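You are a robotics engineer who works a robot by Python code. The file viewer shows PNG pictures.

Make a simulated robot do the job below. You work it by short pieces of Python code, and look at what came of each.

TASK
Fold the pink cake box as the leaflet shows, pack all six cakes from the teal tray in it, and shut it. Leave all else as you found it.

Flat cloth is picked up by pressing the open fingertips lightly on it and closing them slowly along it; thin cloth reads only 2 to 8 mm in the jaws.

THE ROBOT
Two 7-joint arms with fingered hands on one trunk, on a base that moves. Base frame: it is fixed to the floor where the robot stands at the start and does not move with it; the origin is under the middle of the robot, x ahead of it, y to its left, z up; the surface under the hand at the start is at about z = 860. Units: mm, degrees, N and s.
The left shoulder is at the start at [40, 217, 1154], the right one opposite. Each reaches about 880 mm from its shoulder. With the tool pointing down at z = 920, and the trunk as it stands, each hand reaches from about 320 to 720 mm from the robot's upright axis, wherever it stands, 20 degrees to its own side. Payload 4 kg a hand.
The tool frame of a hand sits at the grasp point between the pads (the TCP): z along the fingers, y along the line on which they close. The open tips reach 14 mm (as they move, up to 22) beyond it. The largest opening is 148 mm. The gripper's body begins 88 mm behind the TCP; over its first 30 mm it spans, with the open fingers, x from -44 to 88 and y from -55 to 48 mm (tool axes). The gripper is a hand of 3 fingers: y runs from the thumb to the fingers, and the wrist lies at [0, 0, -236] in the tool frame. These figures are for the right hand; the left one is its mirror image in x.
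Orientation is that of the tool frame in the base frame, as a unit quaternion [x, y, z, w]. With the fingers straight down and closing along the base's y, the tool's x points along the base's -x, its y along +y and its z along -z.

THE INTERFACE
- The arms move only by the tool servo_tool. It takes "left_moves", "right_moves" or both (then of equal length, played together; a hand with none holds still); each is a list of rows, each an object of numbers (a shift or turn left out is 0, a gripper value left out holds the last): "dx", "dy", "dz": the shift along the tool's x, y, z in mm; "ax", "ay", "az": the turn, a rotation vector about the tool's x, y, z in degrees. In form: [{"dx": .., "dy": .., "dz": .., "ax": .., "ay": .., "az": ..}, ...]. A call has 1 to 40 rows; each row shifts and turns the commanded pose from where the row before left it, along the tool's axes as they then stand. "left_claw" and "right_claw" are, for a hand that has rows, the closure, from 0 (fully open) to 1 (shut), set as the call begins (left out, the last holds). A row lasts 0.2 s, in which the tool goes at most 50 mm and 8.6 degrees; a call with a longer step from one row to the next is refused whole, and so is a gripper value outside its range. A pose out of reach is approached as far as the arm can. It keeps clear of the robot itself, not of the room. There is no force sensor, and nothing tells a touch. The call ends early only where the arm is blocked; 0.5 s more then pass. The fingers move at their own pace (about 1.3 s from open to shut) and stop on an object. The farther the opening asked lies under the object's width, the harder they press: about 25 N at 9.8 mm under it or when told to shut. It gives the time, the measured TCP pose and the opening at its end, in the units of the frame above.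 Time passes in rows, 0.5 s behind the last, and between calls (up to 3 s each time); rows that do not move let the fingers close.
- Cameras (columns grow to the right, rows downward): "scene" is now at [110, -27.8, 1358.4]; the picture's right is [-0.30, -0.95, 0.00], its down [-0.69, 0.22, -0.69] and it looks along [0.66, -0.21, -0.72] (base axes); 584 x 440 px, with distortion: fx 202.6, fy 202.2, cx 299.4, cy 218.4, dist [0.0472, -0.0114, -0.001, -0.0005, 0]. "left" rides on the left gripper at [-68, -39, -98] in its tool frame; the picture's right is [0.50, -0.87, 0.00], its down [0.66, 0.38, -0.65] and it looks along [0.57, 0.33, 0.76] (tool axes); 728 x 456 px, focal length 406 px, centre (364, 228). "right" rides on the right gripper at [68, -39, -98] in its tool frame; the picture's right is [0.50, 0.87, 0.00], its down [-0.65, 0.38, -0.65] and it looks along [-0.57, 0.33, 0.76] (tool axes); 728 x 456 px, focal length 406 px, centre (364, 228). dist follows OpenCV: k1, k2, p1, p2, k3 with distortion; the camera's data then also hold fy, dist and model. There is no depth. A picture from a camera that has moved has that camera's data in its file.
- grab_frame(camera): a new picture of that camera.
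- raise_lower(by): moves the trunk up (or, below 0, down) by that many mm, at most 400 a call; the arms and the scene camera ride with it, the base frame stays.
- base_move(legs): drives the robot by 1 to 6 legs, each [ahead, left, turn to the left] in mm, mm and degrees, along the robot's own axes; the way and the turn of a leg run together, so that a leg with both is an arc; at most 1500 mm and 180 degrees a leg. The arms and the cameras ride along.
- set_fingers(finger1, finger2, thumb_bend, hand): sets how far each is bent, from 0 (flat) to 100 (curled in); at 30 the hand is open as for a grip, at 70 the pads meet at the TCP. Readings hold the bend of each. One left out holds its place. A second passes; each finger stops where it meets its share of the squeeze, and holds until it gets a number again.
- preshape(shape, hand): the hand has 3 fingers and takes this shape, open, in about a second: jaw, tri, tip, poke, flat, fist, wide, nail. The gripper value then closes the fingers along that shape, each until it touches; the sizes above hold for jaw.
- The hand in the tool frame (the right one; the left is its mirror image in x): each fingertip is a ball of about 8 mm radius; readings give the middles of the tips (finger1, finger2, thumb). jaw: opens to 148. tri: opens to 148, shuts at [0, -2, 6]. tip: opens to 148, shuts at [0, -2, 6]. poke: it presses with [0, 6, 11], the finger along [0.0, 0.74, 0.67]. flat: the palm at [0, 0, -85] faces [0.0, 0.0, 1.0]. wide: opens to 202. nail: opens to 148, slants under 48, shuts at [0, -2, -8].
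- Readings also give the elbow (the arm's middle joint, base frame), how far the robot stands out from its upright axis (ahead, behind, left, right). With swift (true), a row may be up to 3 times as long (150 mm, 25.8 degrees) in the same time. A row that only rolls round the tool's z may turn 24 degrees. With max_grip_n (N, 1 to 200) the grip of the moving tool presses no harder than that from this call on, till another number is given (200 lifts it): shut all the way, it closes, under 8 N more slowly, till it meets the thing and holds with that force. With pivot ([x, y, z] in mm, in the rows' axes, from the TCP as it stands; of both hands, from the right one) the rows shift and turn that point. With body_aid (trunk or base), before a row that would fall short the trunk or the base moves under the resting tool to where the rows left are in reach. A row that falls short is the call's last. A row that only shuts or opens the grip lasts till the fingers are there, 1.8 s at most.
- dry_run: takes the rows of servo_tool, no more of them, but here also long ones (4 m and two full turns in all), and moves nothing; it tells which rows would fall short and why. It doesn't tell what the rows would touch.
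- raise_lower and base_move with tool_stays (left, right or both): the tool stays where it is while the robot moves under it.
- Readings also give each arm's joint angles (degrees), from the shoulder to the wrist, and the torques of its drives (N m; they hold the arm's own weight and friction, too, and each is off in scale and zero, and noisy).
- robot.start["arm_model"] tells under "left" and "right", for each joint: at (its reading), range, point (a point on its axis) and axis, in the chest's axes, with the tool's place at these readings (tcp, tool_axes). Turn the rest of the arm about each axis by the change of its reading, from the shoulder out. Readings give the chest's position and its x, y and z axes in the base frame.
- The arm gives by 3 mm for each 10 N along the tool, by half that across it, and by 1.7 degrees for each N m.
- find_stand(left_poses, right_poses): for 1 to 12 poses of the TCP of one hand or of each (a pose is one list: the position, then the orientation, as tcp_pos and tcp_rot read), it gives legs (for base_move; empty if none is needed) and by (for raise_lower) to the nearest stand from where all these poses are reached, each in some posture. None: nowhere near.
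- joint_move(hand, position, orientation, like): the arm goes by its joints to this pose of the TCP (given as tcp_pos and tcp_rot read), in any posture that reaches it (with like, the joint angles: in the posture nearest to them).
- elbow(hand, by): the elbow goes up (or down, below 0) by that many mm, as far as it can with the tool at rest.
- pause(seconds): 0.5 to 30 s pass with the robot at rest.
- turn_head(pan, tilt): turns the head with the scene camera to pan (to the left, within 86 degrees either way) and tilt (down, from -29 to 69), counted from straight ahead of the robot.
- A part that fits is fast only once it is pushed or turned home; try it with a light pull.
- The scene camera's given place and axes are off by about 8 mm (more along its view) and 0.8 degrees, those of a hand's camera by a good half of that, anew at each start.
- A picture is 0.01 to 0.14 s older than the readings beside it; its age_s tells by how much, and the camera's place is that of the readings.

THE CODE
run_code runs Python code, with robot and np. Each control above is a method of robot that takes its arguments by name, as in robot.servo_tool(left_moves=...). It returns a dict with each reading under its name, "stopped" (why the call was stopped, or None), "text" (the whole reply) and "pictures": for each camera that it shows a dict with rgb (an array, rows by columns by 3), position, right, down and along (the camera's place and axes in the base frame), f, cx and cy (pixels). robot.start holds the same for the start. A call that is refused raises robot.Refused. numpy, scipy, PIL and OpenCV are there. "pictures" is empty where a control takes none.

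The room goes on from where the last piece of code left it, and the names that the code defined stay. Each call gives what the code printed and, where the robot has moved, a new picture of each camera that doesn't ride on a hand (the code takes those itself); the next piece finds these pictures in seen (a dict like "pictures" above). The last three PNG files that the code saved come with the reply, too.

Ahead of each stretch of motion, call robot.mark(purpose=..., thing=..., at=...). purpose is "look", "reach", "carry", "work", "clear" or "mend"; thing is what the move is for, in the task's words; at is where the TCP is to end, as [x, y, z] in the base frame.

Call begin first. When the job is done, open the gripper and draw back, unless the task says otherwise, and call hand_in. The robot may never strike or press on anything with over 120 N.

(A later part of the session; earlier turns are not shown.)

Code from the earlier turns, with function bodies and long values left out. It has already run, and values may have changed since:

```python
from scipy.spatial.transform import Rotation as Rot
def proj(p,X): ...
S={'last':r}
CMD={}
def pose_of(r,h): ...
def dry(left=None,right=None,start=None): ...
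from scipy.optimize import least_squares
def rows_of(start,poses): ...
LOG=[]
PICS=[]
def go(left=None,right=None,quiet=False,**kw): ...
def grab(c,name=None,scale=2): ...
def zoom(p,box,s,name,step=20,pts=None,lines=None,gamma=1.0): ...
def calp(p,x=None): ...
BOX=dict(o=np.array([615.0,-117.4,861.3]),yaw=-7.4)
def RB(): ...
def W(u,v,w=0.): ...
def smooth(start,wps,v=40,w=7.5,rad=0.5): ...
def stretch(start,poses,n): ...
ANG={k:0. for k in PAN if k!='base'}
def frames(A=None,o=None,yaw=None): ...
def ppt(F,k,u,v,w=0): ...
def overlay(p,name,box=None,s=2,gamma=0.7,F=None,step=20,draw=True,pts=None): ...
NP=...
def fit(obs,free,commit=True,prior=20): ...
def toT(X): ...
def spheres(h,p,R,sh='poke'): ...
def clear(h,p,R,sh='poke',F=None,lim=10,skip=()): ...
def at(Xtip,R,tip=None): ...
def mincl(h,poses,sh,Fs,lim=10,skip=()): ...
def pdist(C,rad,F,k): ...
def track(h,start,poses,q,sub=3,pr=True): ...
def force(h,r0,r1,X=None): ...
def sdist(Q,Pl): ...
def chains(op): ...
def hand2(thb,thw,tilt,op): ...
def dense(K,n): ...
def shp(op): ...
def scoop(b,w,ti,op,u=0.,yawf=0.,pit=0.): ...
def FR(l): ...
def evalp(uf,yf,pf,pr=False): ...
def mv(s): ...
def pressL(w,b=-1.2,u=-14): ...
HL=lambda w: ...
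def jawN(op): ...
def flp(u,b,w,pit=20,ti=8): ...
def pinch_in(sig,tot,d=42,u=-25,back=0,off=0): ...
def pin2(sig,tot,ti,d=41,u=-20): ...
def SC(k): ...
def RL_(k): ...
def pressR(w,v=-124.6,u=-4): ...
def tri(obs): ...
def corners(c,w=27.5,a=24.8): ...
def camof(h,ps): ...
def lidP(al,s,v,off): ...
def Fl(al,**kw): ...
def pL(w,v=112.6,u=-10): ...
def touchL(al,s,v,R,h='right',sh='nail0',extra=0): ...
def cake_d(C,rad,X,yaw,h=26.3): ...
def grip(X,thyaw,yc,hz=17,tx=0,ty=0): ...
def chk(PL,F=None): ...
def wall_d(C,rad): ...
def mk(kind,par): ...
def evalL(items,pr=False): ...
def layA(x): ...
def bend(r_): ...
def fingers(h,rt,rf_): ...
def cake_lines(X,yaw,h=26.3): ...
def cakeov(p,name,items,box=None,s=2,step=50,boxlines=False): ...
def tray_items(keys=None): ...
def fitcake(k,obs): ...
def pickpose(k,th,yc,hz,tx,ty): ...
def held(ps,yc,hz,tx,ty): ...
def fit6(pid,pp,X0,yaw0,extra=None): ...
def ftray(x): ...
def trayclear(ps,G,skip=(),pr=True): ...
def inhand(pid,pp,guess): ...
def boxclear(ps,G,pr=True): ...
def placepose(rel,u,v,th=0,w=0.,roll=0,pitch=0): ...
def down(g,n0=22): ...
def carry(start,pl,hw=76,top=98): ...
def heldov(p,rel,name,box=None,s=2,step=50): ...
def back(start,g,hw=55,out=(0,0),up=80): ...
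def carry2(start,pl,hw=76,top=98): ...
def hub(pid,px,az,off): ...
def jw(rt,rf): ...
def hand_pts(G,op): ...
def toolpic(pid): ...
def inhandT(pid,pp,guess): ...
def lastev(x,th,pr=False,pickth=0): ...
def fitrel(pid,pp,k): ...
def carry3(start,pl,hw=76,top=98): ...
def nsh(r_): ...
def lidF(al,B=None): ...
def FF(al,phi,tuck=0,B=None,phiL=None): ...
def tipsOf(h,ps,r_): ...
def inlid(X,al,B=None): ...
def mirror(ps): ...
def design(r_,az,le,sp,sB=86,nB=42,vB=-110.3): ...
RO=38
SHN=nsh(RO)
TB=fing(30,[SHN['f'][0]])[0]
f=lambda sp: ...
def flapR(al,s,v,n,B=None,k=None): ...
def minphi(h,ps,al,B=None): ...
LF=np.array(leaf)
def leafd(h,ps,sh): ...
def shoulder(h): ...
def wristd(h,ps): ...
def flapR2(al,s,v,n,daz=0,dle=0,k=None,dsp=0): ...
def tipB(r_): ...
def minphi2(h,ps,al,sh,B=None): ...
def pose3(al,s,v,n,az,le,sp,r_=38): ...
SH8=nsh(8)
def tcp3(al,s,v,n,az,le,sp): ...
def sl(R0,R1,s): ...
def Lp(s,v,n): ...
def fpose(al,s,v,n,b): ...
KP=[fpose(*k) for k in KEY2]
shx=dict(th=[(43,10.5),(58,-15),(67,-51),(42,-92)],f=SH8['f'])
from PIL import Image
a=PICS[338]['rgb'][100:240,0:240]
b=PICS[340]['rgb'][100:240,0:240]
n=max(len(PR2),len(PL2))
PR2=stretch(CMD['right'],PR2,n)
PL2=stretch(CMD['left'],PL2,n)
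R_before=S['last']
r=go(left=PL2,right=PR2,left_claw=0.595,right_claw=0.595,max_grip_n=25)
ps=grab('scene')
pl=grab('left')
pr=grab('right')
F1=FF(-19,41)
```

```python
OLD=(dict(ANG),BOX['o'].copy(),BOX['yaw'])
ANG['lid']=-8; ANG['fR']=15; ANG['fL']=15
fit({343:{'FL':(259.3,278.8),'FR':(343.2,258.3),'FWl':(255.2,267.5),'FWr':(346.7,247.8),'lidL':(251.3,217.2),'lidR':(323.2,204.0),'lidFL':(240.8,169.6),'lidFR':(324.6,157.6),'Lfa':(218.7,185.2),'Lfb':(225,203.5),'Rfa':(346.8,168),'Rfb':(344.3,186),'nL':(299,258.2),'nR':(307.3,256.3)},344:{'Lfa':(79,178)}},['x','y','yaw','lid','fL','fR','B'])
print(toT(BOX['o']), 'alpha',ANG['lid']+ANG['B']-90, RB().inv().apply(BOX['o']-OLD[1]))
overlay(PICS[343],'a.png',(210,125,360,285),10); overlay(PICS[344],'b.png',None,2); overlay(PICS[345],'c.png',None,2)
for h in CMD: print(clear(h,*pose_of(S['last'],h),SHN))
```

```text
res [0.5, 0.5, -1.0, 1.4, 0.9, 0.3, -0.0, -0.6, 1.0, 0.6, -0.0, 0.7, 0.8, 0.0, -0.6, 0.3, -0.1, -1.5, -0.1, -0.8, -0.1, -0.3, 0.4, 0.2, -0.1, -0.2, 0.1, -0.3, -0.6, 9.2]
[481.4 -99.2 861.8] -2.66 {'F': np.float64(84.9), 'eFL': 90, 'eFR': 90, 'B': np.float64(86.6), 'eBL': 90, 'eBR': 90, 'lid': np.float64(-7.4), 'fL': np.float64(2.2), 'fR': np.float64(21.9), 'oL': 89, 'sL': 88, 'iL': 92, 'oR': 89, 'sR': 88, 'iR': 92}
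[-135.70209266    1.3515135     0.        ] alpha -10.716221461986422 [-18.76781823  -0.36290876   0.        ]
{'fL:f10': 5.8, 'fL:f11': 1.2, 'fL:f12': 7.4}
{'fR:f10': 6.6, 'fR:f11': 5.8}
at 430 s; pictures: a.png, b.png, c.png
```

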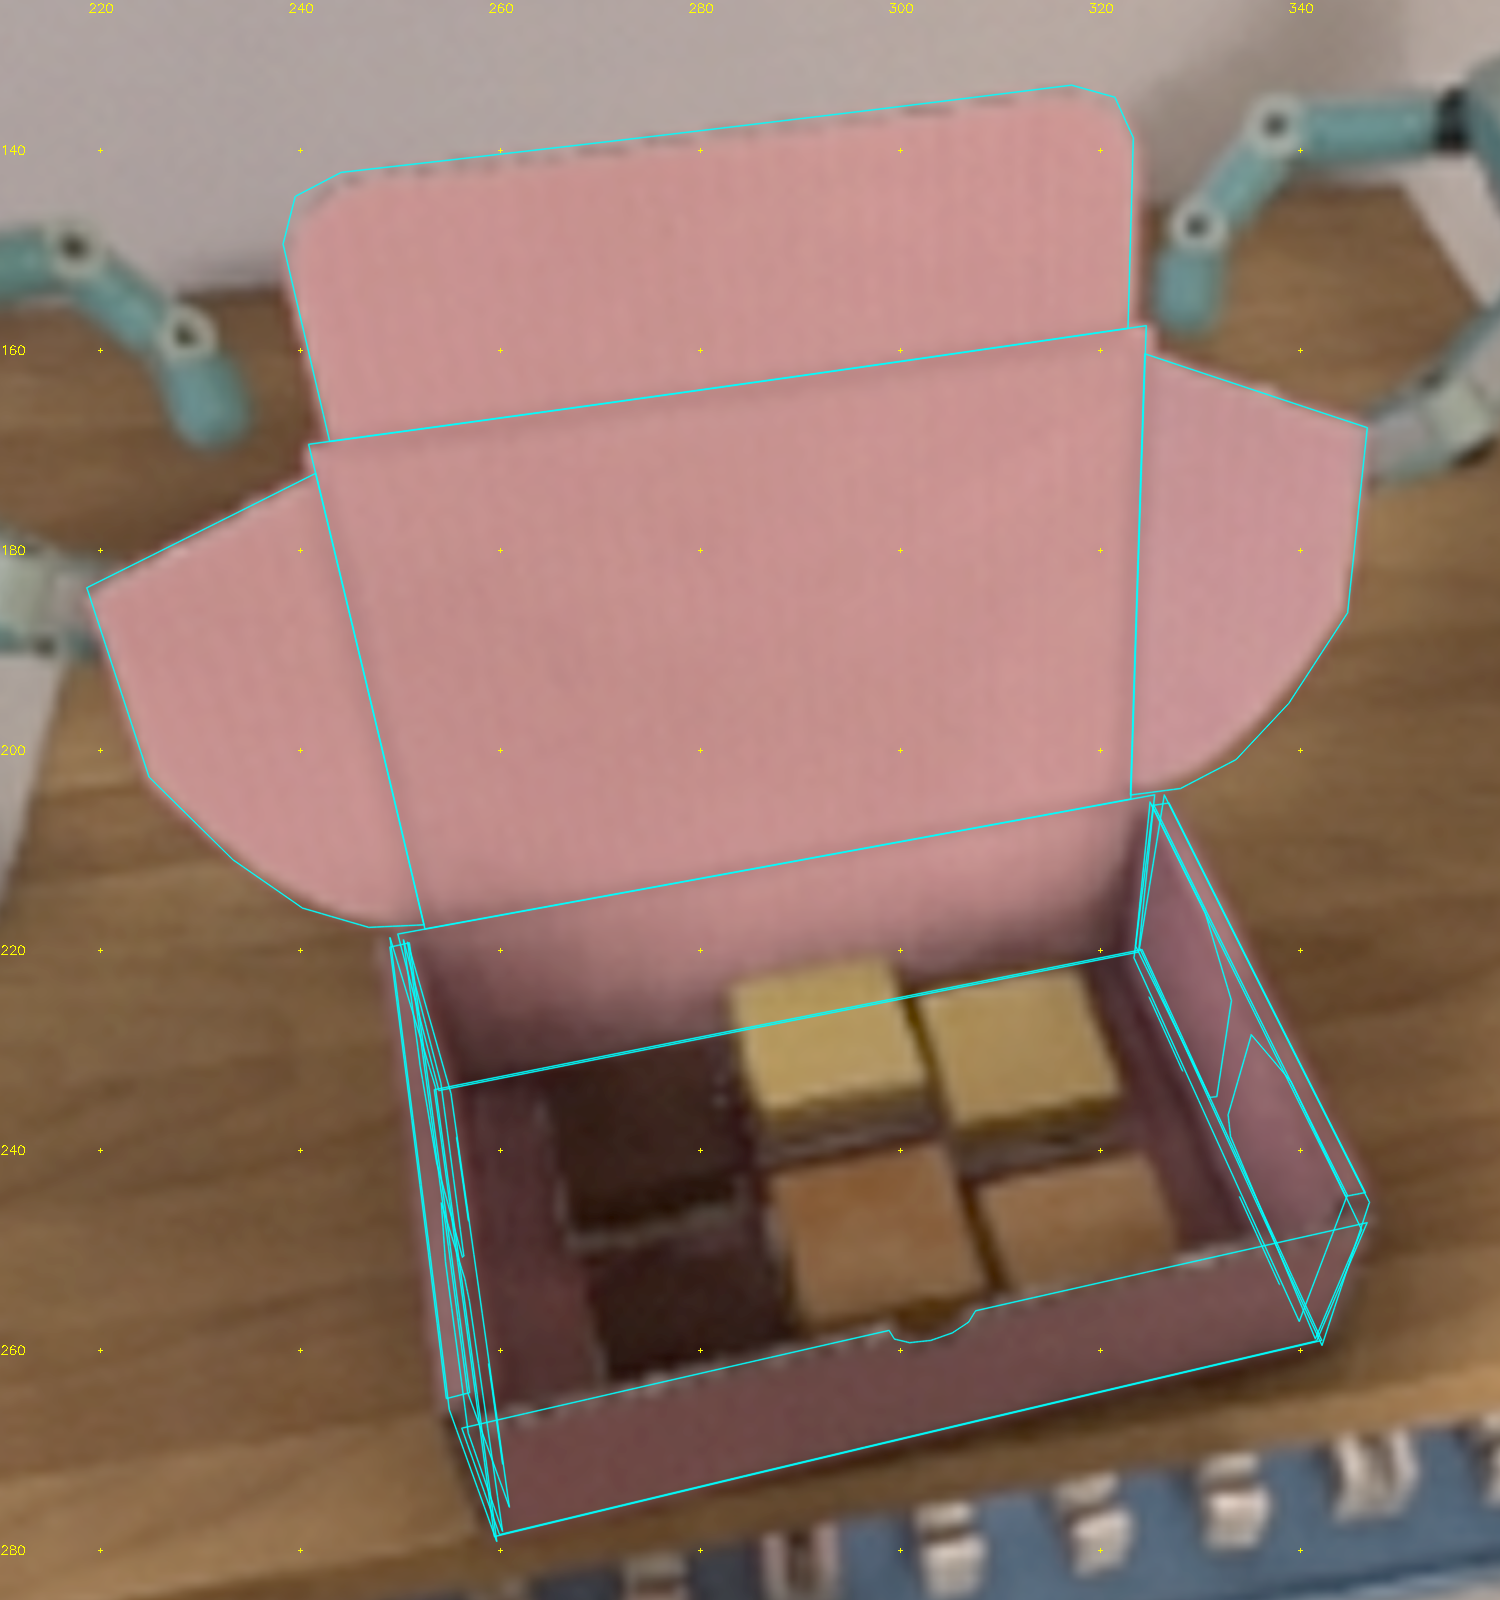

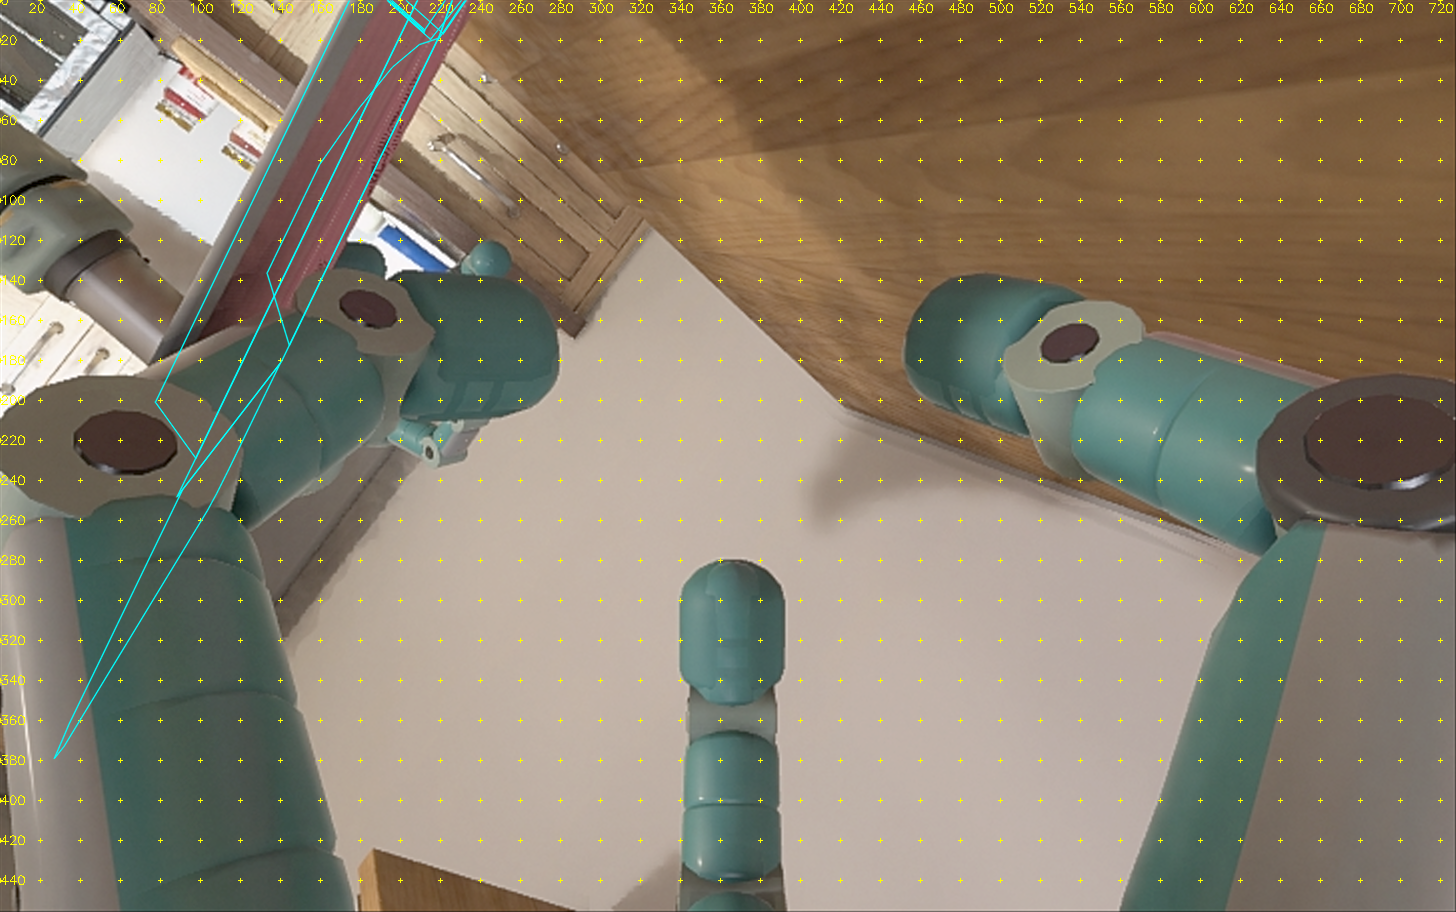

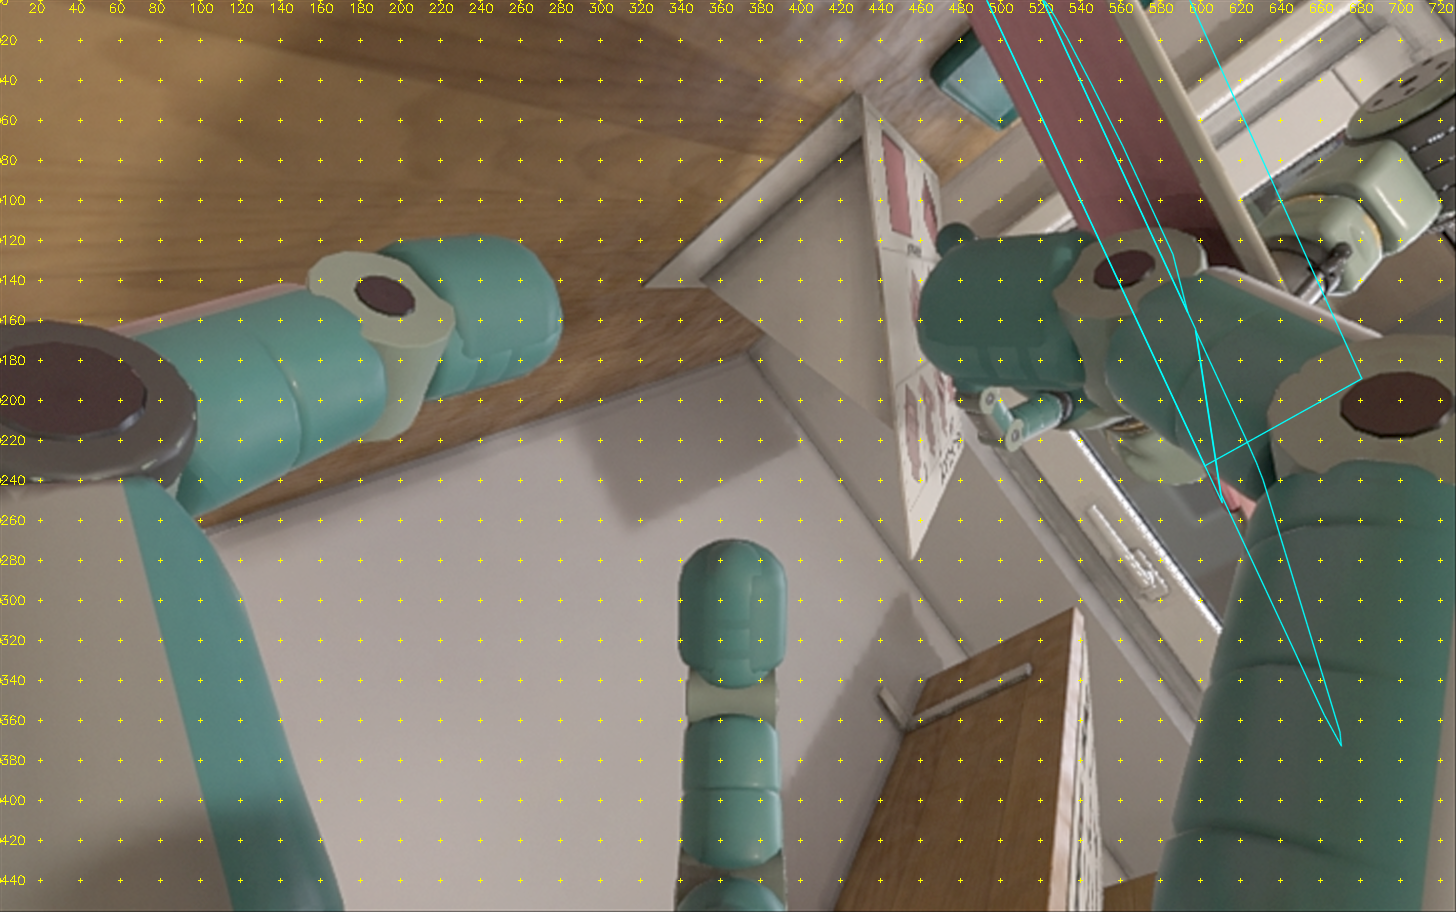

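```python
def fit2(obs,lines,free,commit=True,prior=20,wh=0.25):
    def get(x):
        A=dict(ANG); o=BOX['o'].copy(); yaw=BOX['yaw']
        for n,d in zip(free,x):
            if n in 'xyz' and len(n)==1: o['xyz'.index(n)]+=d
            elif n=='yaw': yaw+=d
            else: A[n]+=d
        return A,o,yaw
    def f(x):
        F=frames(*get(x)); res=[]
        for i,ob in obs.items():
            X=np.array([ppt(F,*(NP[n] if isinstance(n,str) else n)) for n in ob])
            res.append((proj(calp(PICS[i]),X)[0]-np.array(list(ob.values()))).ravel()*(1 if PICS[i]['cam']=='scene' else wh))
        for i,k,a,b,pxs in lines:
            uv=proj(calp(PICS[i]),np.array([ppt(F,k,*a),ppt(F,k,*b)]))[0]; d=uv[1]-uv[0]; d/=np.linalg.norm(d)
            res.append(((np.array(pxs,float)-uv[0])@[-d[1],d[0]])*(1 if PICS[i]['cam']=='scene' else wh))
        return np.r_[np.concatenate(res),x/(prior*5)]
    s=least_squares(f,np.zeros(len(free)),loss='soft_l1'); A,o,yaw=get(s.x)
    print('res',s.fun[:-len(free)].round(1).tolist()); print(o.round(1),round(yaw,2),{k:round(float(v),1) for k,v in A.items() if k in free},'alpha',round(A['lid']+A['B']-90,1),'T',toT(o).round(1))
    if commit: ANG.update(A); BOX['o']=o; BOX['yaw']=yaw
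    return A,o,yaw
OB343={343:{'FL':(259.3,278.8),'FR':(343.2,258.3),'FWl':(255.2,267.5),'FWr':(346.7,247.8),'lidL':(251.3,217.2),'lidR':(323.2,204.0),'lidFL':(240.8,169.6),'lidFR':(324.6,157.6),'Lfa':(218.7,185.2),'Lfb':(225,203.5),'Rfa':(346.8,168),'Rfb':(344.3,186),'nL':(299,258.2),'nR':(307.3,256.3)}}
fit2(OB343,[(344,'fL',(210,166,0),(265,166,0),[(163,0),(74,176)]),(344,'lid',(150,107,-1.7),(280,107,-1.7),[(232,0),(166,130)]),
 (345,'fR',(210,-166,0),(265,-166,0),[(568,0),(640,138)]),(345,'lid',(150,-107,-1.7),(280,-107,-1.7),[(478,0),(537,115)])],['x','y','yaw','lid','fL','fR','B'])
for h in CMD: print(clear(h,*pose_of(S['last'],h),SHN))
AL=ANG['lid']+ANG['B']-90
for h in CMD: print(h,{k:inlid(x,AL).round(1).tolist() for k,x in tipsOf(h,pose_of(S['last'],h),RO).items()})
print(lidF(AL)[0])
```

```text
res [0.0, 0.3, -1.2, 1.8, 0.4, 0.1, -0.3, -0.1, 0.9, -0.8, -0.4, -0.1, 0.9, -0.5, -0.5, 0.2, 0.2, -1.1, 0.1, -0.7, -0.2, -0.6, 0.1, -0.4, -0.5, -0.1, -0.3, -0.1, 0.2, -0.4, -0.2, -0.7, 0.5, -0.3, -0.1, -0.3]
[481.2 -98.8 861.8] -3.11 {'B': 82.4, 'lid': -1.6, 'fL': 8.1, 'fR': 19.5} alpha -9.2 T [-135.9    1.8    0. ]
{'fL:f10': 7.6, 'fL:f11': 4.2, 'fL:f12': 9.1}
{'fR:f10': 3.5, 'fR:f11': 2.6}
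left {'th': [66.1, 175.1, -80.7], 'f1': [96.5, 148.3, -28.8], 'f2': [119.9, 138.1, -89.5]}
right {'th': [64.8, -184.6, -62.8], 'f1': [96.1, -154.2, -13.5], 'f2': [119.3, -149.7, -75.0]}
[84.65876862  0.         67.55171614]
at 430 s; pictures: none, as the robot has not moved
```

```python
def handP(h,s,v,n,th,lam,mu,al=None,tip=None):
    """f1 tip at lid coordinates (v counted outboard); th: direction of f1 from outboard toward the front; lam: lean outboard; mu: lean forward"""
    al=AL if al is None else al; H,E=lidF(al); sh_,vh,nh=E.T
    a=np.radians(th-30); x=-vh*np.cos(a)+nh*np.sin(a); z=-sh_; R=Rot.from_matrix(np.stack([x,np.cross(z,x),z],1))
    R=Rot.from_rotvec(-vh*np.radians(mu))*Rot.from_rotvec(-nh*np.radians(lam))*R
    ps=at(W(*(H+E@[s,-v,n])),RB()*R,TB if tip is None else tip)
    return ps if h=='right' else mirror(ps)
def handInv(h,ps,al=None):
    def f(x):
        p,R=handP(h,*x,al=al); return np.r_[p-ps[0],np.degrees((R*ps[1].inv()).as_rotvec())]
    return least_squares(f,[95,150,0,90,50,0]).x
for h in CMD: print(h,handInv(h,CMD[h]).round(1))
print('design',handInv('right',flapR(-10,86,-110.3,42),-10).round(1))
def show(h,x,al=None,phi=None,lim=12,sh=None):
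    al=AL if al is None else al; ps=handP(h,*x,al=al); sh=sh or SHN
    k='fL' if h=='left' else 'fR'
    nm,C,rad=spheres(h,*ps,sh); sel=np.array([n_.startswith('f1') for n_ in nm]); ph=phi
    if ph is None:
        for ph in np.arange(130,-20,-1.):
            if pdist(C[sel],rad[sel],FF(al,ph),k).min()<0: break
        ph+=1
    print(x,'phi',ph,{a:np.abs(inlid(t,al)*[1,1,0]).round().astype(int).tolist()[:2]+[int(round(inlid(t,al)[2]))] for a,t in tipsOf(h,ps,RO).items()},{a:b for a,b in clear(h,*ps,sh,F=FF(al,ph),lim=lim).items()})
    return ps
for x in [(92,152,-4,15,24,0),(92,150,6,25,24,0),(92,146,18,38,24,4),(92,140,28,50,24,8),(92,133,36,60,26,10),(92,128,39,68,30,10),(92,128,39,72,45,5),(92,128,39,78,60,0),(92,128,39,90,60,0)]: show('left',x)
```

```text
left [ 97.6 145.7 -26.1 105.   54.6   8.7]
right [ 95.5 154.1 -13.6 113.3  54.4  15.5]
design [ 86.  110.3  42.   94.7  53.9  13.3]
(92, 152, -4, 15, 24, 0) phi 9.0 {'th': [111, 109, -51], 'f1': [92, 152, -4], 'f2': [118, 94, 13]} {'lid:f20': 4.5, 'fL:f10': 0.1, 'fL:f11': 1.8, 'fL:f20': 9.8}
(92, 150, 6, 25, 24, 0) phi 22.0 {'th': [107, 116, -48], 'f1': [92, 150, 6], 'f2': [119, 90, 12]} {'lid:f20': 3.2, 'tuck:f22': 10.4, 'fL:f10': 0.4, 'fL:f11': 2.3, 'fL:f20': 11.8}
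(92, 146, 18, 38, 24, 4) phi 39.0 {'th': [106, 123, -42], 'f1': [92, 146, 18], 'f2': [119, 86, 11]} {'lid:f20': 2.2, 'lid:f21': 10.0, 'tuck:f21': 11.0, 'tuck:f22': 10.4, 'fL:f10': 0.4, 'fL:f11': 4.1}
(92, 140, 28, 50, 24, 8) phi 54.0 {'th': [106, 130, -36], 'f1': [92, 140, 28], 'f2': [120, 83, 9]} {'lid:f20': 0.7, 'lid:f21': 6.5, 'tuck:f20': 8.4, 'tuck:f21': 7.7, 'tuck:f22': 11.0, 'fL:f10': 0.2, 'fL:f11': 5.5}
(92, 133, 36, 60, 26, 10) phi 68.0 {'th': [103, 133, -29], 'f1': [92, 133, 36], 'f2': [122, 82, 8]} {'lid:f20': -0.6, 'lid:f21': 3.1, 'tuck:f20': 4.0, 'tuck:f21': 4.0, 'tuck:f22': 7.5, 'fL:f10': 0.7, 'fL:f11': 8.5}
(92, 128, 39, 68, 30, 10) phi 75.0 {'th': [99, 136, -26], 'f1': [92, 128, 39], 'f2': [125, 83, 4]} {'lid:f20': -4.9, 'lid:f21': -3.5, 'tuck:f20': -3.2, 'tuck:f21': -3.2, 'tuck:f22': -0.1, 'fL:f10': 0.3, 'fL:f11': 9.0}
(92, 128, 39, 72, 45, 5) phi 75.0 {'th': [88, 138, -26], 'f1': [92, 128, 39], 'f2': [130, 93, -2]} {'lid:f20': -8.3, 'lid:f21': -3.8, 'tuck:f20': -7.0, 'tuck:f21': -7.7, 'tuck:f22': -2.7, 'fL:f10': 0.3, 'fL:f11': 10.3, 'fL:f20': 4.7, 'fL:f21': 10.4}
(92, 128, 39, 78, 60, 0) phi 75.0 {'th': [74, 138, -24], 'f1': [92, 128, 39], 'f2': [130, 106, -10]} {'lid:f20': -0.3, 'lid:f21': 6.0, 'tuck:f20': 5.8, 'tuck:f21': 7.5, 'fL:f10': 0.3, 'fL:f11': 10.8, 'fL:f20': 0.2, 'fL:f21': 9.4}
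(92, 128, 39, 90, 60, 0) phi 75.0 {'th': [63, 144, -18], 'f1': [92, 128, 39], 'f2': [120, 112, -18]} {'lid:f20': 8.4, 'fL:f10': 0.3, 'fL:f11': 9.0, 'fL:f20': 8.6}
at 430 s; pictures: none, as the robot has not moved
```

```python
from scipy.interpolate import PchipInterpolator
def path6(h,keys,v=12,w=7,al=None,n=None,pre=None):
    """keys: (s,v,n,th,lam,mu[,al]); returns poses and the interpolated keys"""
    K=np.array([list(k)+([AL if al is None else al] if len(k)==6 else []) for k in keys],float)
    P_=[handP(h,*k[:6],al=k[6]) for k in K]; T_=[0.]
    for a,b in zip(P_[:-1],P_[1:]): T_.append(T_[-1]+max(np.linalg.norm(a[0]-b[0])/v,np.degrees((a[1].inv()*b[1]).magnitude())/w,0.3))
    n=n or int(np.ceil(T_[-1]+1)); s=np.arange(1,n+1)/n; s=s-0.35*np.sin(2*np.pi*s)/(2*np.pi)
    X=PchipInterpolator(T_,K)(s*T_[-1])
    return [handP(h,*x[:6],al=x[6]) for x in X],X
x0=handInv('left',CMD['left'])
KL1=[x0,(102,150,-25,70,60,4),(106,153,-15,30,63,0),(106,153,-10,6,52,0),(104,153,-8,4,26,0)]
PL3,XL3=path6('left',KL1,v=14,w=7)
Fn=frames()
for ps,x in zip(PL3,XL3):
    print(x[:6].round().astype(int).tolist(),inlid(tipsOf('left',ps,RO)['f2'],AL).round().astype(int).tolist(),clear('left',*ps,SHN,F=Fn,lim=12),leafd('left',ps,SHN))
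tr=track('left',CMD['left'],PL3,S['last']['left_joint angles'],pr=False); print([t[0].round().astype(int).tolist() for t in tr[::4]],tr[-1][0].round(),max(t[1] for t in tr))
```

```text
[98, 146, -26, 100, 55, 8] [125, 134, -85] {'fL:f10': 4.7, 'fL:f11': 1.4, 'fL:f12': 7.7} (56.2, 'th1')
[99, 147, -26, 95, 56, 7] [129, 132, -82] {'fL:f10': 4.9, 'fL:f11': 2.4, 'fL:f12': 9.7} (54.0, 'th1')
[100, 148, -26, 90, 57, 7] [134, 130, -79] {'fL:f10': 5.3, 'fL:f11': 3.6, 'fL:f12': 12.0} (52.4, 'th1')
[100, 148, -26, 84, 58, 6] [138, 128, -75] {'fL:f10': 5.7, 'fL:f11': 4.3} (51.7, 'th1')
[101, 149, -25, 77, 59, 5] [144, 126, -70] {'fL:f10': 6.2, 'fL:f11': 5.3} (52.2, 'th1')
[102, 150, -25, 70, 60, 4] [149, 125, -64] {'fL:f10': 6.9, 'fL:f11': 6.7} (54.2, 'th1')
[103, 151, -24, 61, 61, 3] [154, 123, -55] {'fL:f10': 7.2, 'fL:f11': 7.2} (58.5, 'th1')
[104, 152, -22, 52, 62, 2] [159, 123, -45] {'fL:f10': 6.9, 'fL:f11': 6.9} (65.3, 'th1')
[105, 153, -19, 43, 63, 1] [162, 123, -32] {'fL:f10': 6.5, 'fL:f11': 6.5} (72.6, 'cam')
[106, 153, -16, 34, 63, 0] [164, 123, -20] {'fL:f10': 6.4, 'fL:f11': 6.4} (69.4, 'cam')
[106, 153, -14, 25, 62, 0] [164, 123, -8] {'fL:f10': 6.9, 'fL:f11': 7.0} (67.8, 'cam')
[106, 153, -12, 15, 60, 0] [161, 121, 4] {'lid:f20': 10.2, 'tuck:f20': 10.1, 'fL:f10': 7.2, 'fL:f11': 8.1} (69.1, 'cam')
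[106, 153, -11, 9, 55, 0] [156, 118, 13] {'lid:f20': 10.6, 'fL:f10': 7.0, 'fL:f11': 9.0} (72.2, 'cam')
[106, 153, -10, 6, 51, 0] [153, 116, 17] {'lid:f20': 11.1, 'fL:f10': 6.1, 'fL:f11': 9.1} (75.1, 'cam')
[106, 153, -9, 5, 47, 0] [149, 112, 18] {'lid:f20': 10.7, 'fL:f10': 5.4, 'fL:f11': 8.9} (77.7, 'cam')
[105, 153, -9, 5, 42, 0] [145, 109, 20] {'lid:f20': 11.1, 'fL:f10': 4.9, 'fL:f11': 8.7, 'fL:f20': 11.4} (80.5, 'cam')
[105, 153, -8, 4, 36, 0] [140, 105, 20] {'lid:f20': 11.7, 'fL:f10': 4.6, 'fL:f11': 8.4, 'fL:f20': 11.8} (83.3, 'cam')
[104, 153, -8, 4, 31, 0] [135, 102, 21] {'fL:f10': 4.3, 'fL:f11': 8.1} (86.2, 'cam')
[104, 153, -8, 4, 26, 0] [130, 100, 21] {'fL:f10': 4.2, 'fL:f11': 7.7} (89.4, 'cam')
[[79, 38, -70, 74, -80, 79, 81], [78, 36, -67, 72, -78, 81, 58], [76, 37, -63, 75, -77, 83, 29], [80, 37, -64, 81, -83, 85, 3], [92, 31, -76, 78, -92, 97, 1]] [ 97.  26. -83.  75. -97. 103.  -1.] 0.003472952947752583
at 430 s; pictures: none, as the robot has not moved
```

```python
KL1=[x0,(102,150,-25,70,60,4),(106,153,-15,30,63,0),(106,152,-10,6,52,0),(106,146,-9.5,5,26,0)]
PL3,XL3=path6('left',KL1,v=15,w=7.5)
print(len(PL3),mincl('left',PL3[2:],SHN,frames(),lim=12),max(np.linalg.norm([a['ax'],a['ay'],a['az']]) for a in rows_of(CMD['left'],PL3)))
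rr=dry(left=PL3)
if 'every row' in rr['text']:
    robot.mark(purpose='mend',thing="left side flap of the box's lid",at=PL3[-1][0].round().tolist())
    r=go(left=PL3)
    print(r['left_fingertips'])
    ps=grab('scene'); pl=grab('left'); pr=grab('right')
    overlay(ps,'a.png',(170,100,400,290),7); overlay(pl,'b.png',None,2); overlay(pr,'c.png',None,2)
```

```text
18 {'fL:f10': 4.7, 'fL:f11': 3.7, 'lid:f20': 9.3, 'tuck:f20': 9.8, 'fL:f20': 10.3} 10.247853511506895
every row is in reach
left fingertips at the last pose, as now bent (base frame): [[601.0, 42.0, 1033.0], [575.0, -11.0, 1063.0], [639.0, -9.0, 1050.0]]
Traceback (most recent call last):
  File "code350", line 7, in <module>
    r=go(left=PL3)
  File "code7", line 24, in go
    r=robot.servo_tool(**k); CMD.update(new); S['last']=r; LOG.append(r)
Refused: row 8 steps farther than a row can; nothing moved
at 430 s; pictures: scene
```

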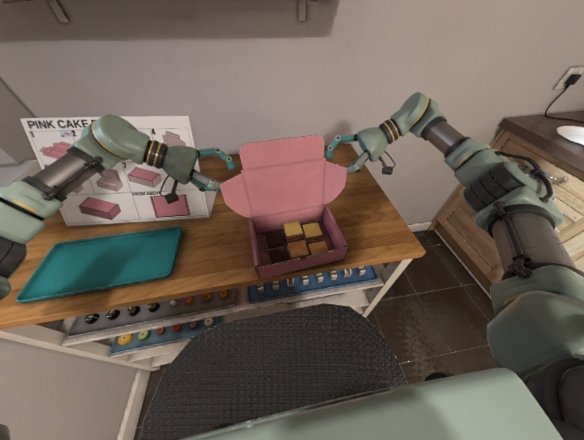

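```python
PL3,XL3=path6('left',KL1,n=23)
def mxrot(h,P_): return max(np.linalg.norm([a['ax'],a['ay'],a['az']]) for a in rows_of(CMD[h],P_))
print(mxrot('left',PL3))
if mxrot('left',PL3)<8.5:
    robot.mark(purpose='mend',thing="left side flap of the box's lid",at=PL3[-1][0].round().tolist())
    r=go(left=PL3)
    print(r['left_fingertips'])
    ps=grab('scene'); pl=grab('left'); pr=grab('right')
    overlay(ps,'a.png',(170,100,400,290),7); overlay(pl,'b.png',None,2); overlay(pr,'c.png',None,2)
```

```text
8.144217350191198
left [ 604.9    7.2 1048.2] err [0.9 0.7 0.3] [ 0.2 -0.1 -0.1] w 60.4 bend [55.0, 55.0, 45.0] q [98, 26, -83, 75, -96, 103, 1]
right [ 621.8 -269.6 1013.3] err [ 0.2 -0.5  0.4] [0.3 0.3 0. ] w 59.5 bend [56.0, 56.0, 46.0] q [80, 42, -66, 58, -85, 103, 59]
[[-33.5, 18.5, -0.3], [33.1, 17.9, -1.2], [-0.2, -37.6, -1.2]]
pic scene 346
pic left 347
pic right 348
at 435 s; pictures: scene, a.png, b.png, c.png
```

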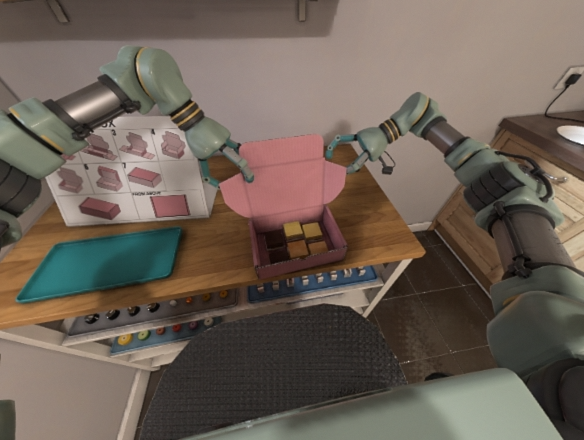

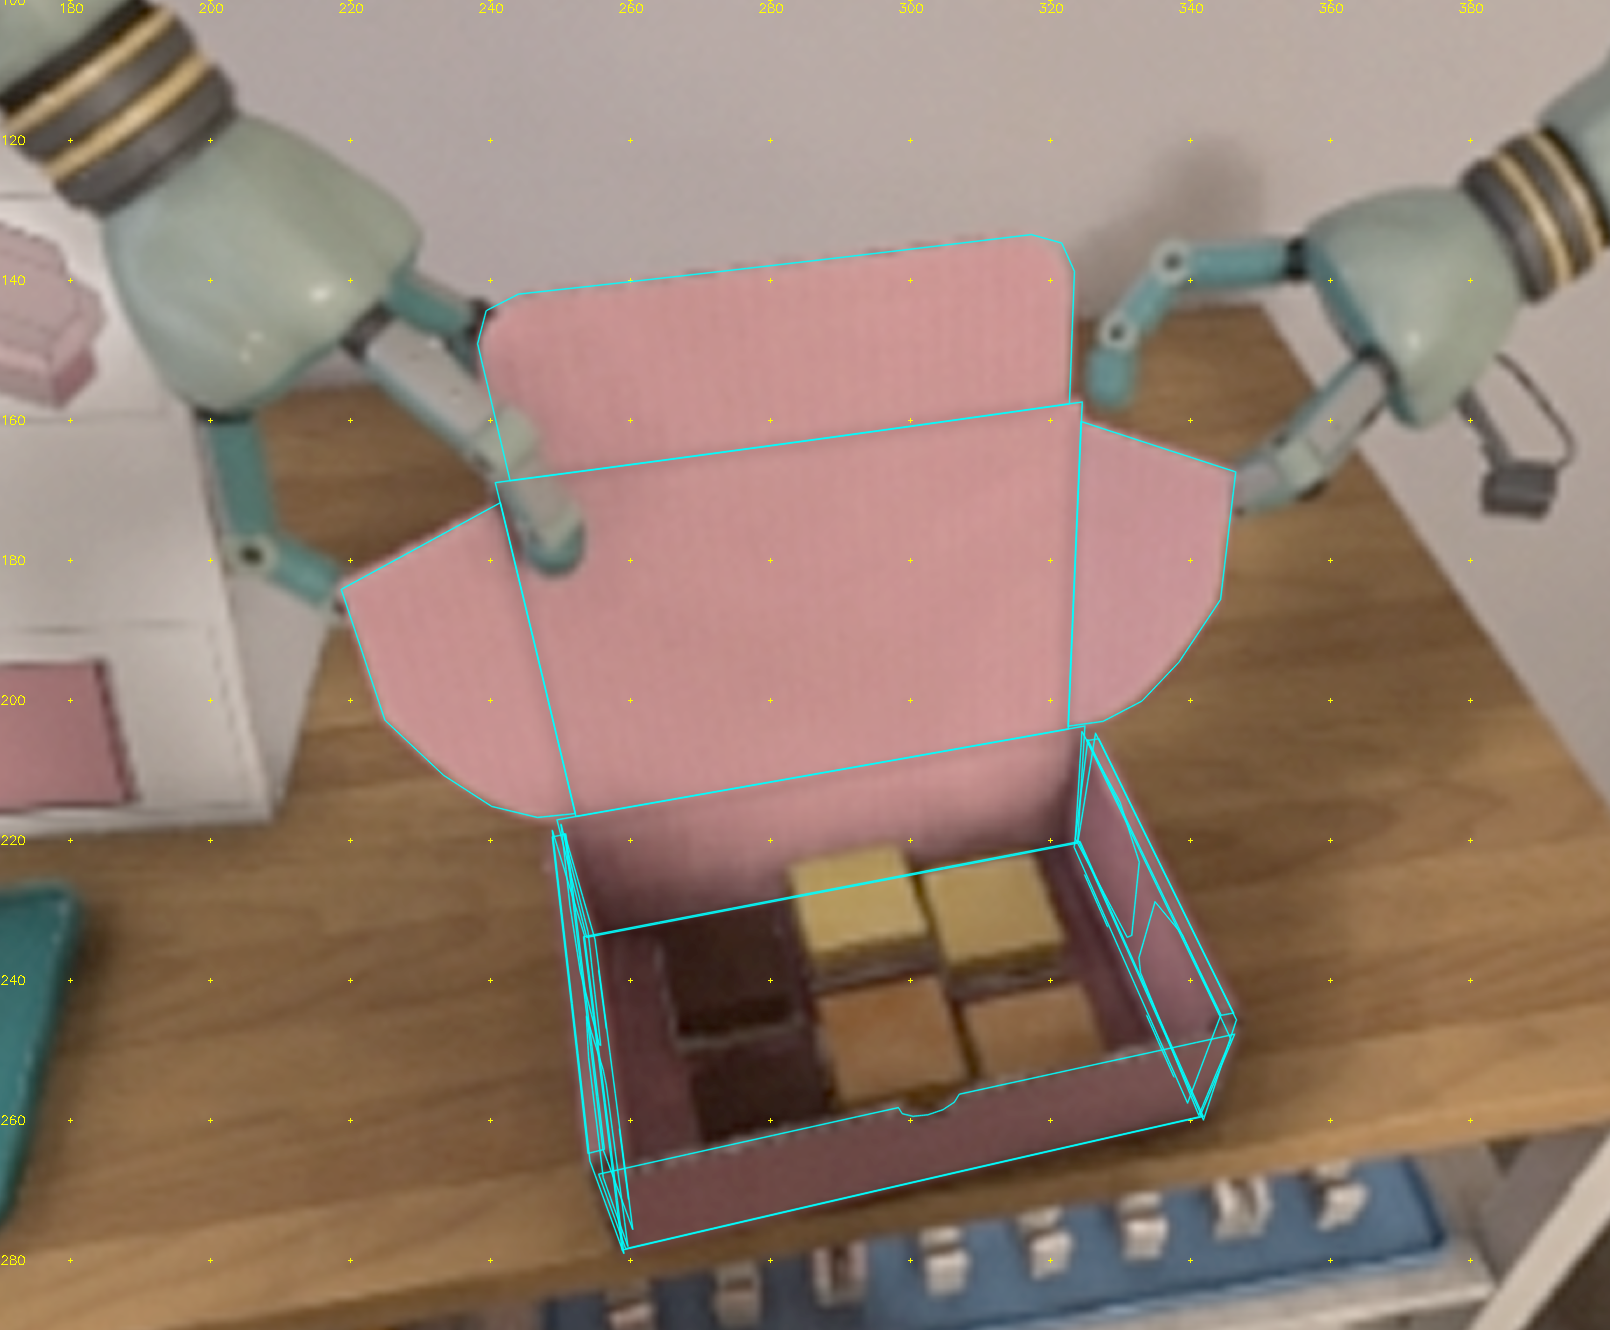

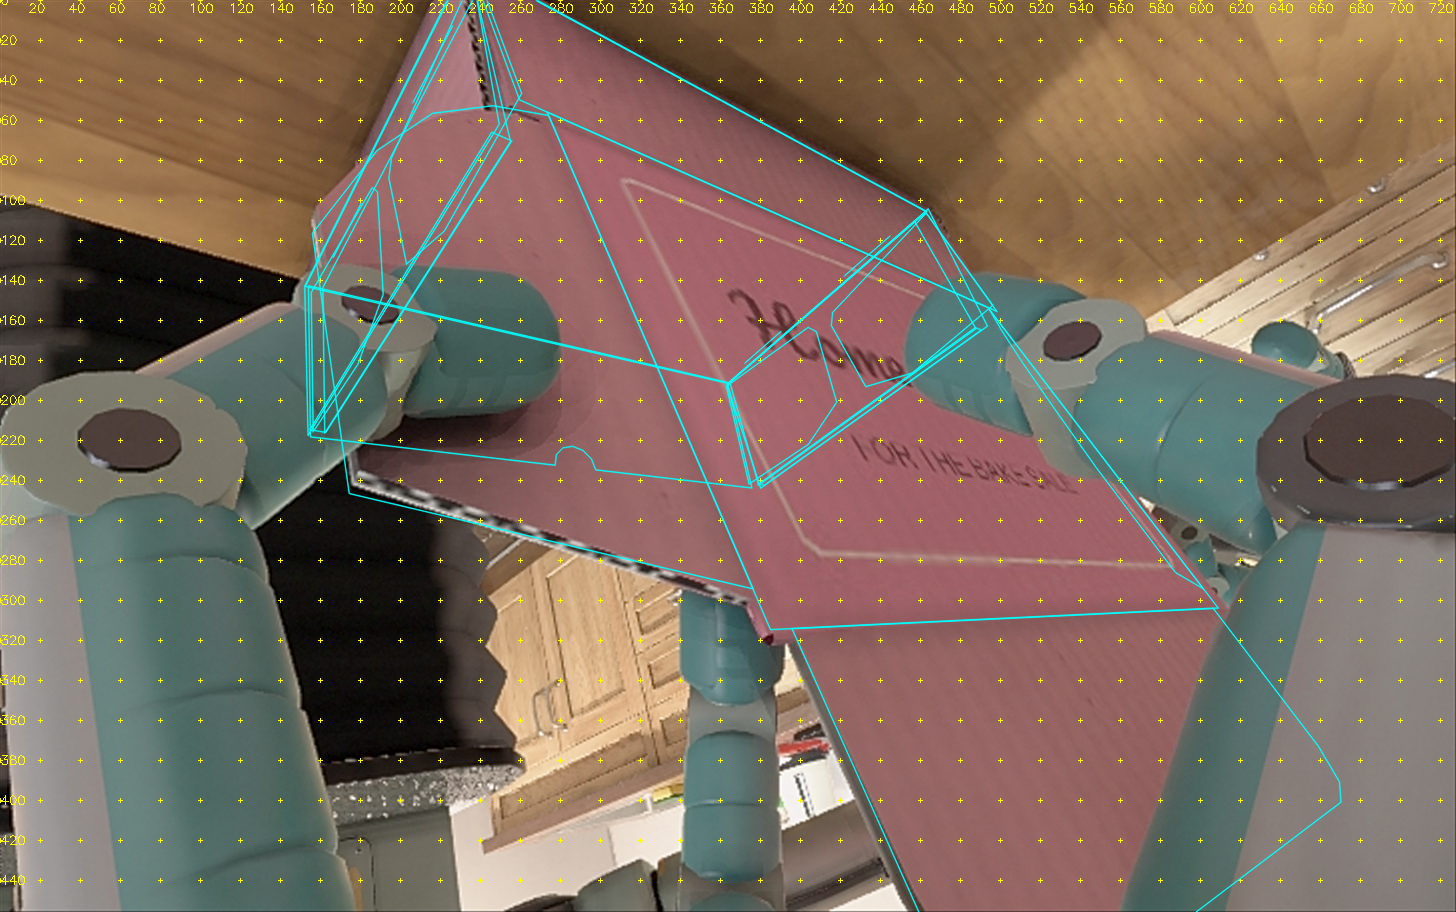

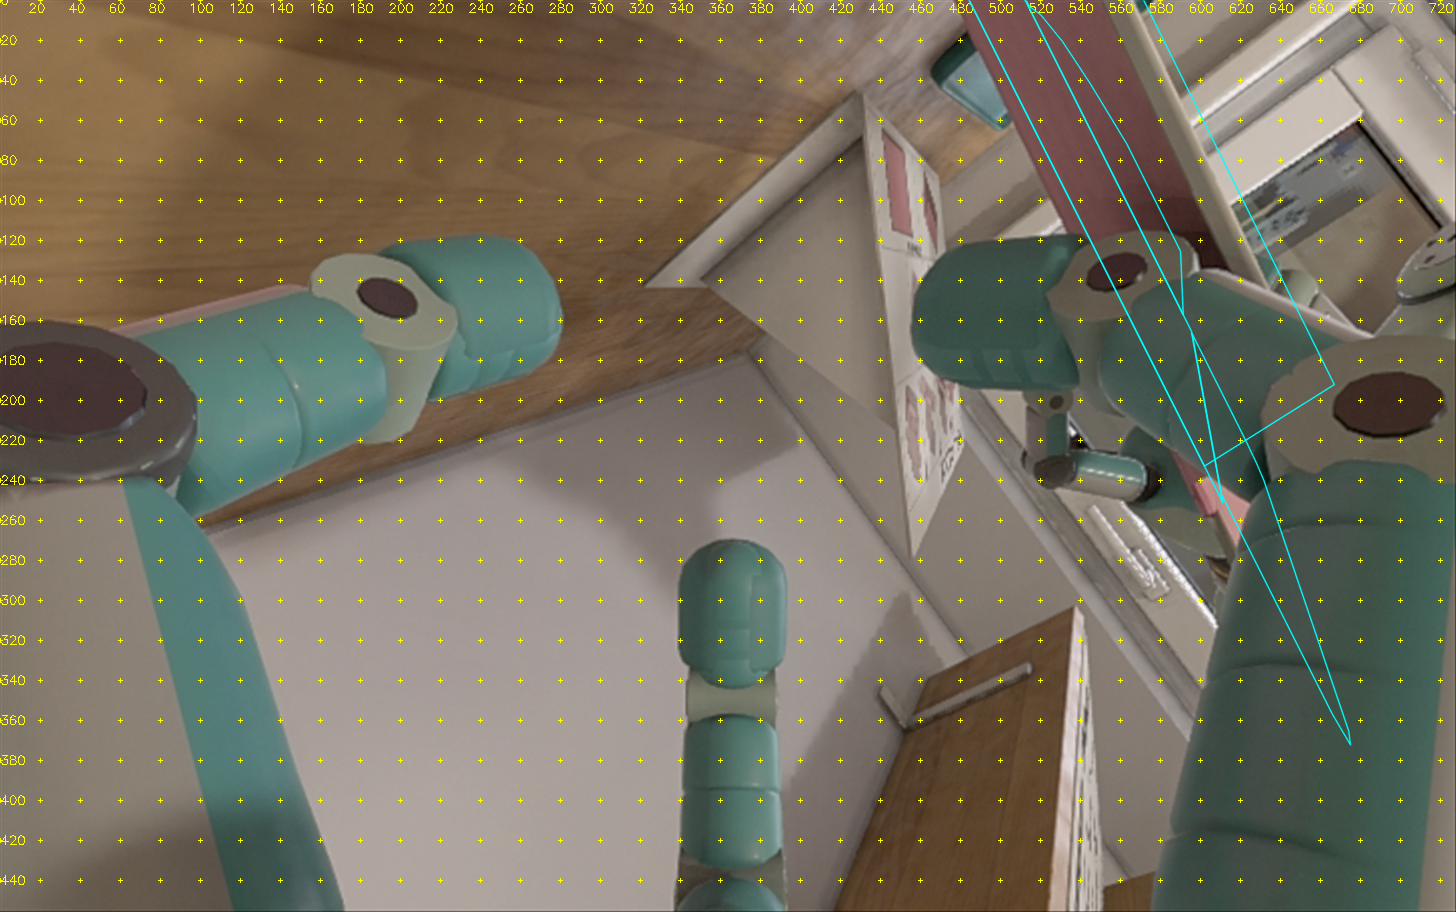

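```python
OB={346:{'FL':(259.3,278.8),'FR':(343.2,258.3),'FWl':(255.2,267.5),'FWr':(346.7,247.8),'lidL':(251.3,217.2),'lidR':(323.2,204.0),'lidFR':(324.4,157.4),'Lfa':(218.7,184.8),'Lfb':(225,203),'Rfa':(346.6,167.8),'Rfb':(344.3,186),'nL':(299,258.2),'nR':(307.3,256.3)},
 347:{('fL',265,166,0):(177,242),('fL',210,166,0):(157,110),('lid',292.5,107,0):(381,321),('lid',292.5,-107,-1.7):(613,305),('B',144.5,114.7,-1.7):(244,55)}}
fit2(OB,[(348,'fR',(210,-166,0),(265,-166,0),[(567,0),(639,138)]),(348,'lid',(150,-107,-1.7),(280,-107,-1.7),[(475,0),(532,116),(588,230)])],['x','y','yaw','lid','fL','fR','B'])
AL=ANG['lid']+ANG['B']-90
for h in CMD: print(h,clear(h,*pose_of(S['last'],h),SHN),{k:inlid(x,AL).round(1).tolist() for k,x in tipsOf(h,pose_of(S['last'],h),RO).items()},handInv(h,CMD[h]).round(1))
overlay(PICS[347],'b.png',None,2)
```

```text
res [0.8, 0.4, -0.9, 1.0, 1.3, 0.3, 0.1, -1.0, 0.9, -0.2, -0.5, -0.2, -0.7, 0.1, -0.2, -0.9, -0.2, -0.4, -0.3, -0.7, -0.1, -0.6, 0.2, -0.4, 0.4, -0.5, -0.6, -0.3, -0.2, 0.4, 0.1, -1.1, -0.1, -0.7, 3.8, -1.0, 0.6, -0.4, 0.3, 0.5, 0.8]
[ 481.8 -100.   861.8] -2.37 {'B': 83.8, 'lid': -3.3, 'fL': 3.6, 'fR': 20.6} alpha -9.5 T [-135.2    0.6    0. ]
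left {'lid:f20': 7.4, 'fL:f10': 5.0, 'fL:f11': 5.3} {'th': [130.5, 97.5, -49.7], 'f1': [106.9, 146.6, -12.8], 'f2': [132.6, 93.2, 15.9]} [106.3 145.8 -11.9   4.2  25.9  -0.1]
right {'fR:f10': 3.4, 'fR:f11': 2.6} {'th': [64.8, -186.0, -61.3], 'f1': [96.0, -154.8, -12.3], 'f2': [119.4, -151.3, -73.8]} [ 95.2 154.3 -12.2 114.6  54.3  16.8]
at 435 s; pictures: b.png
```

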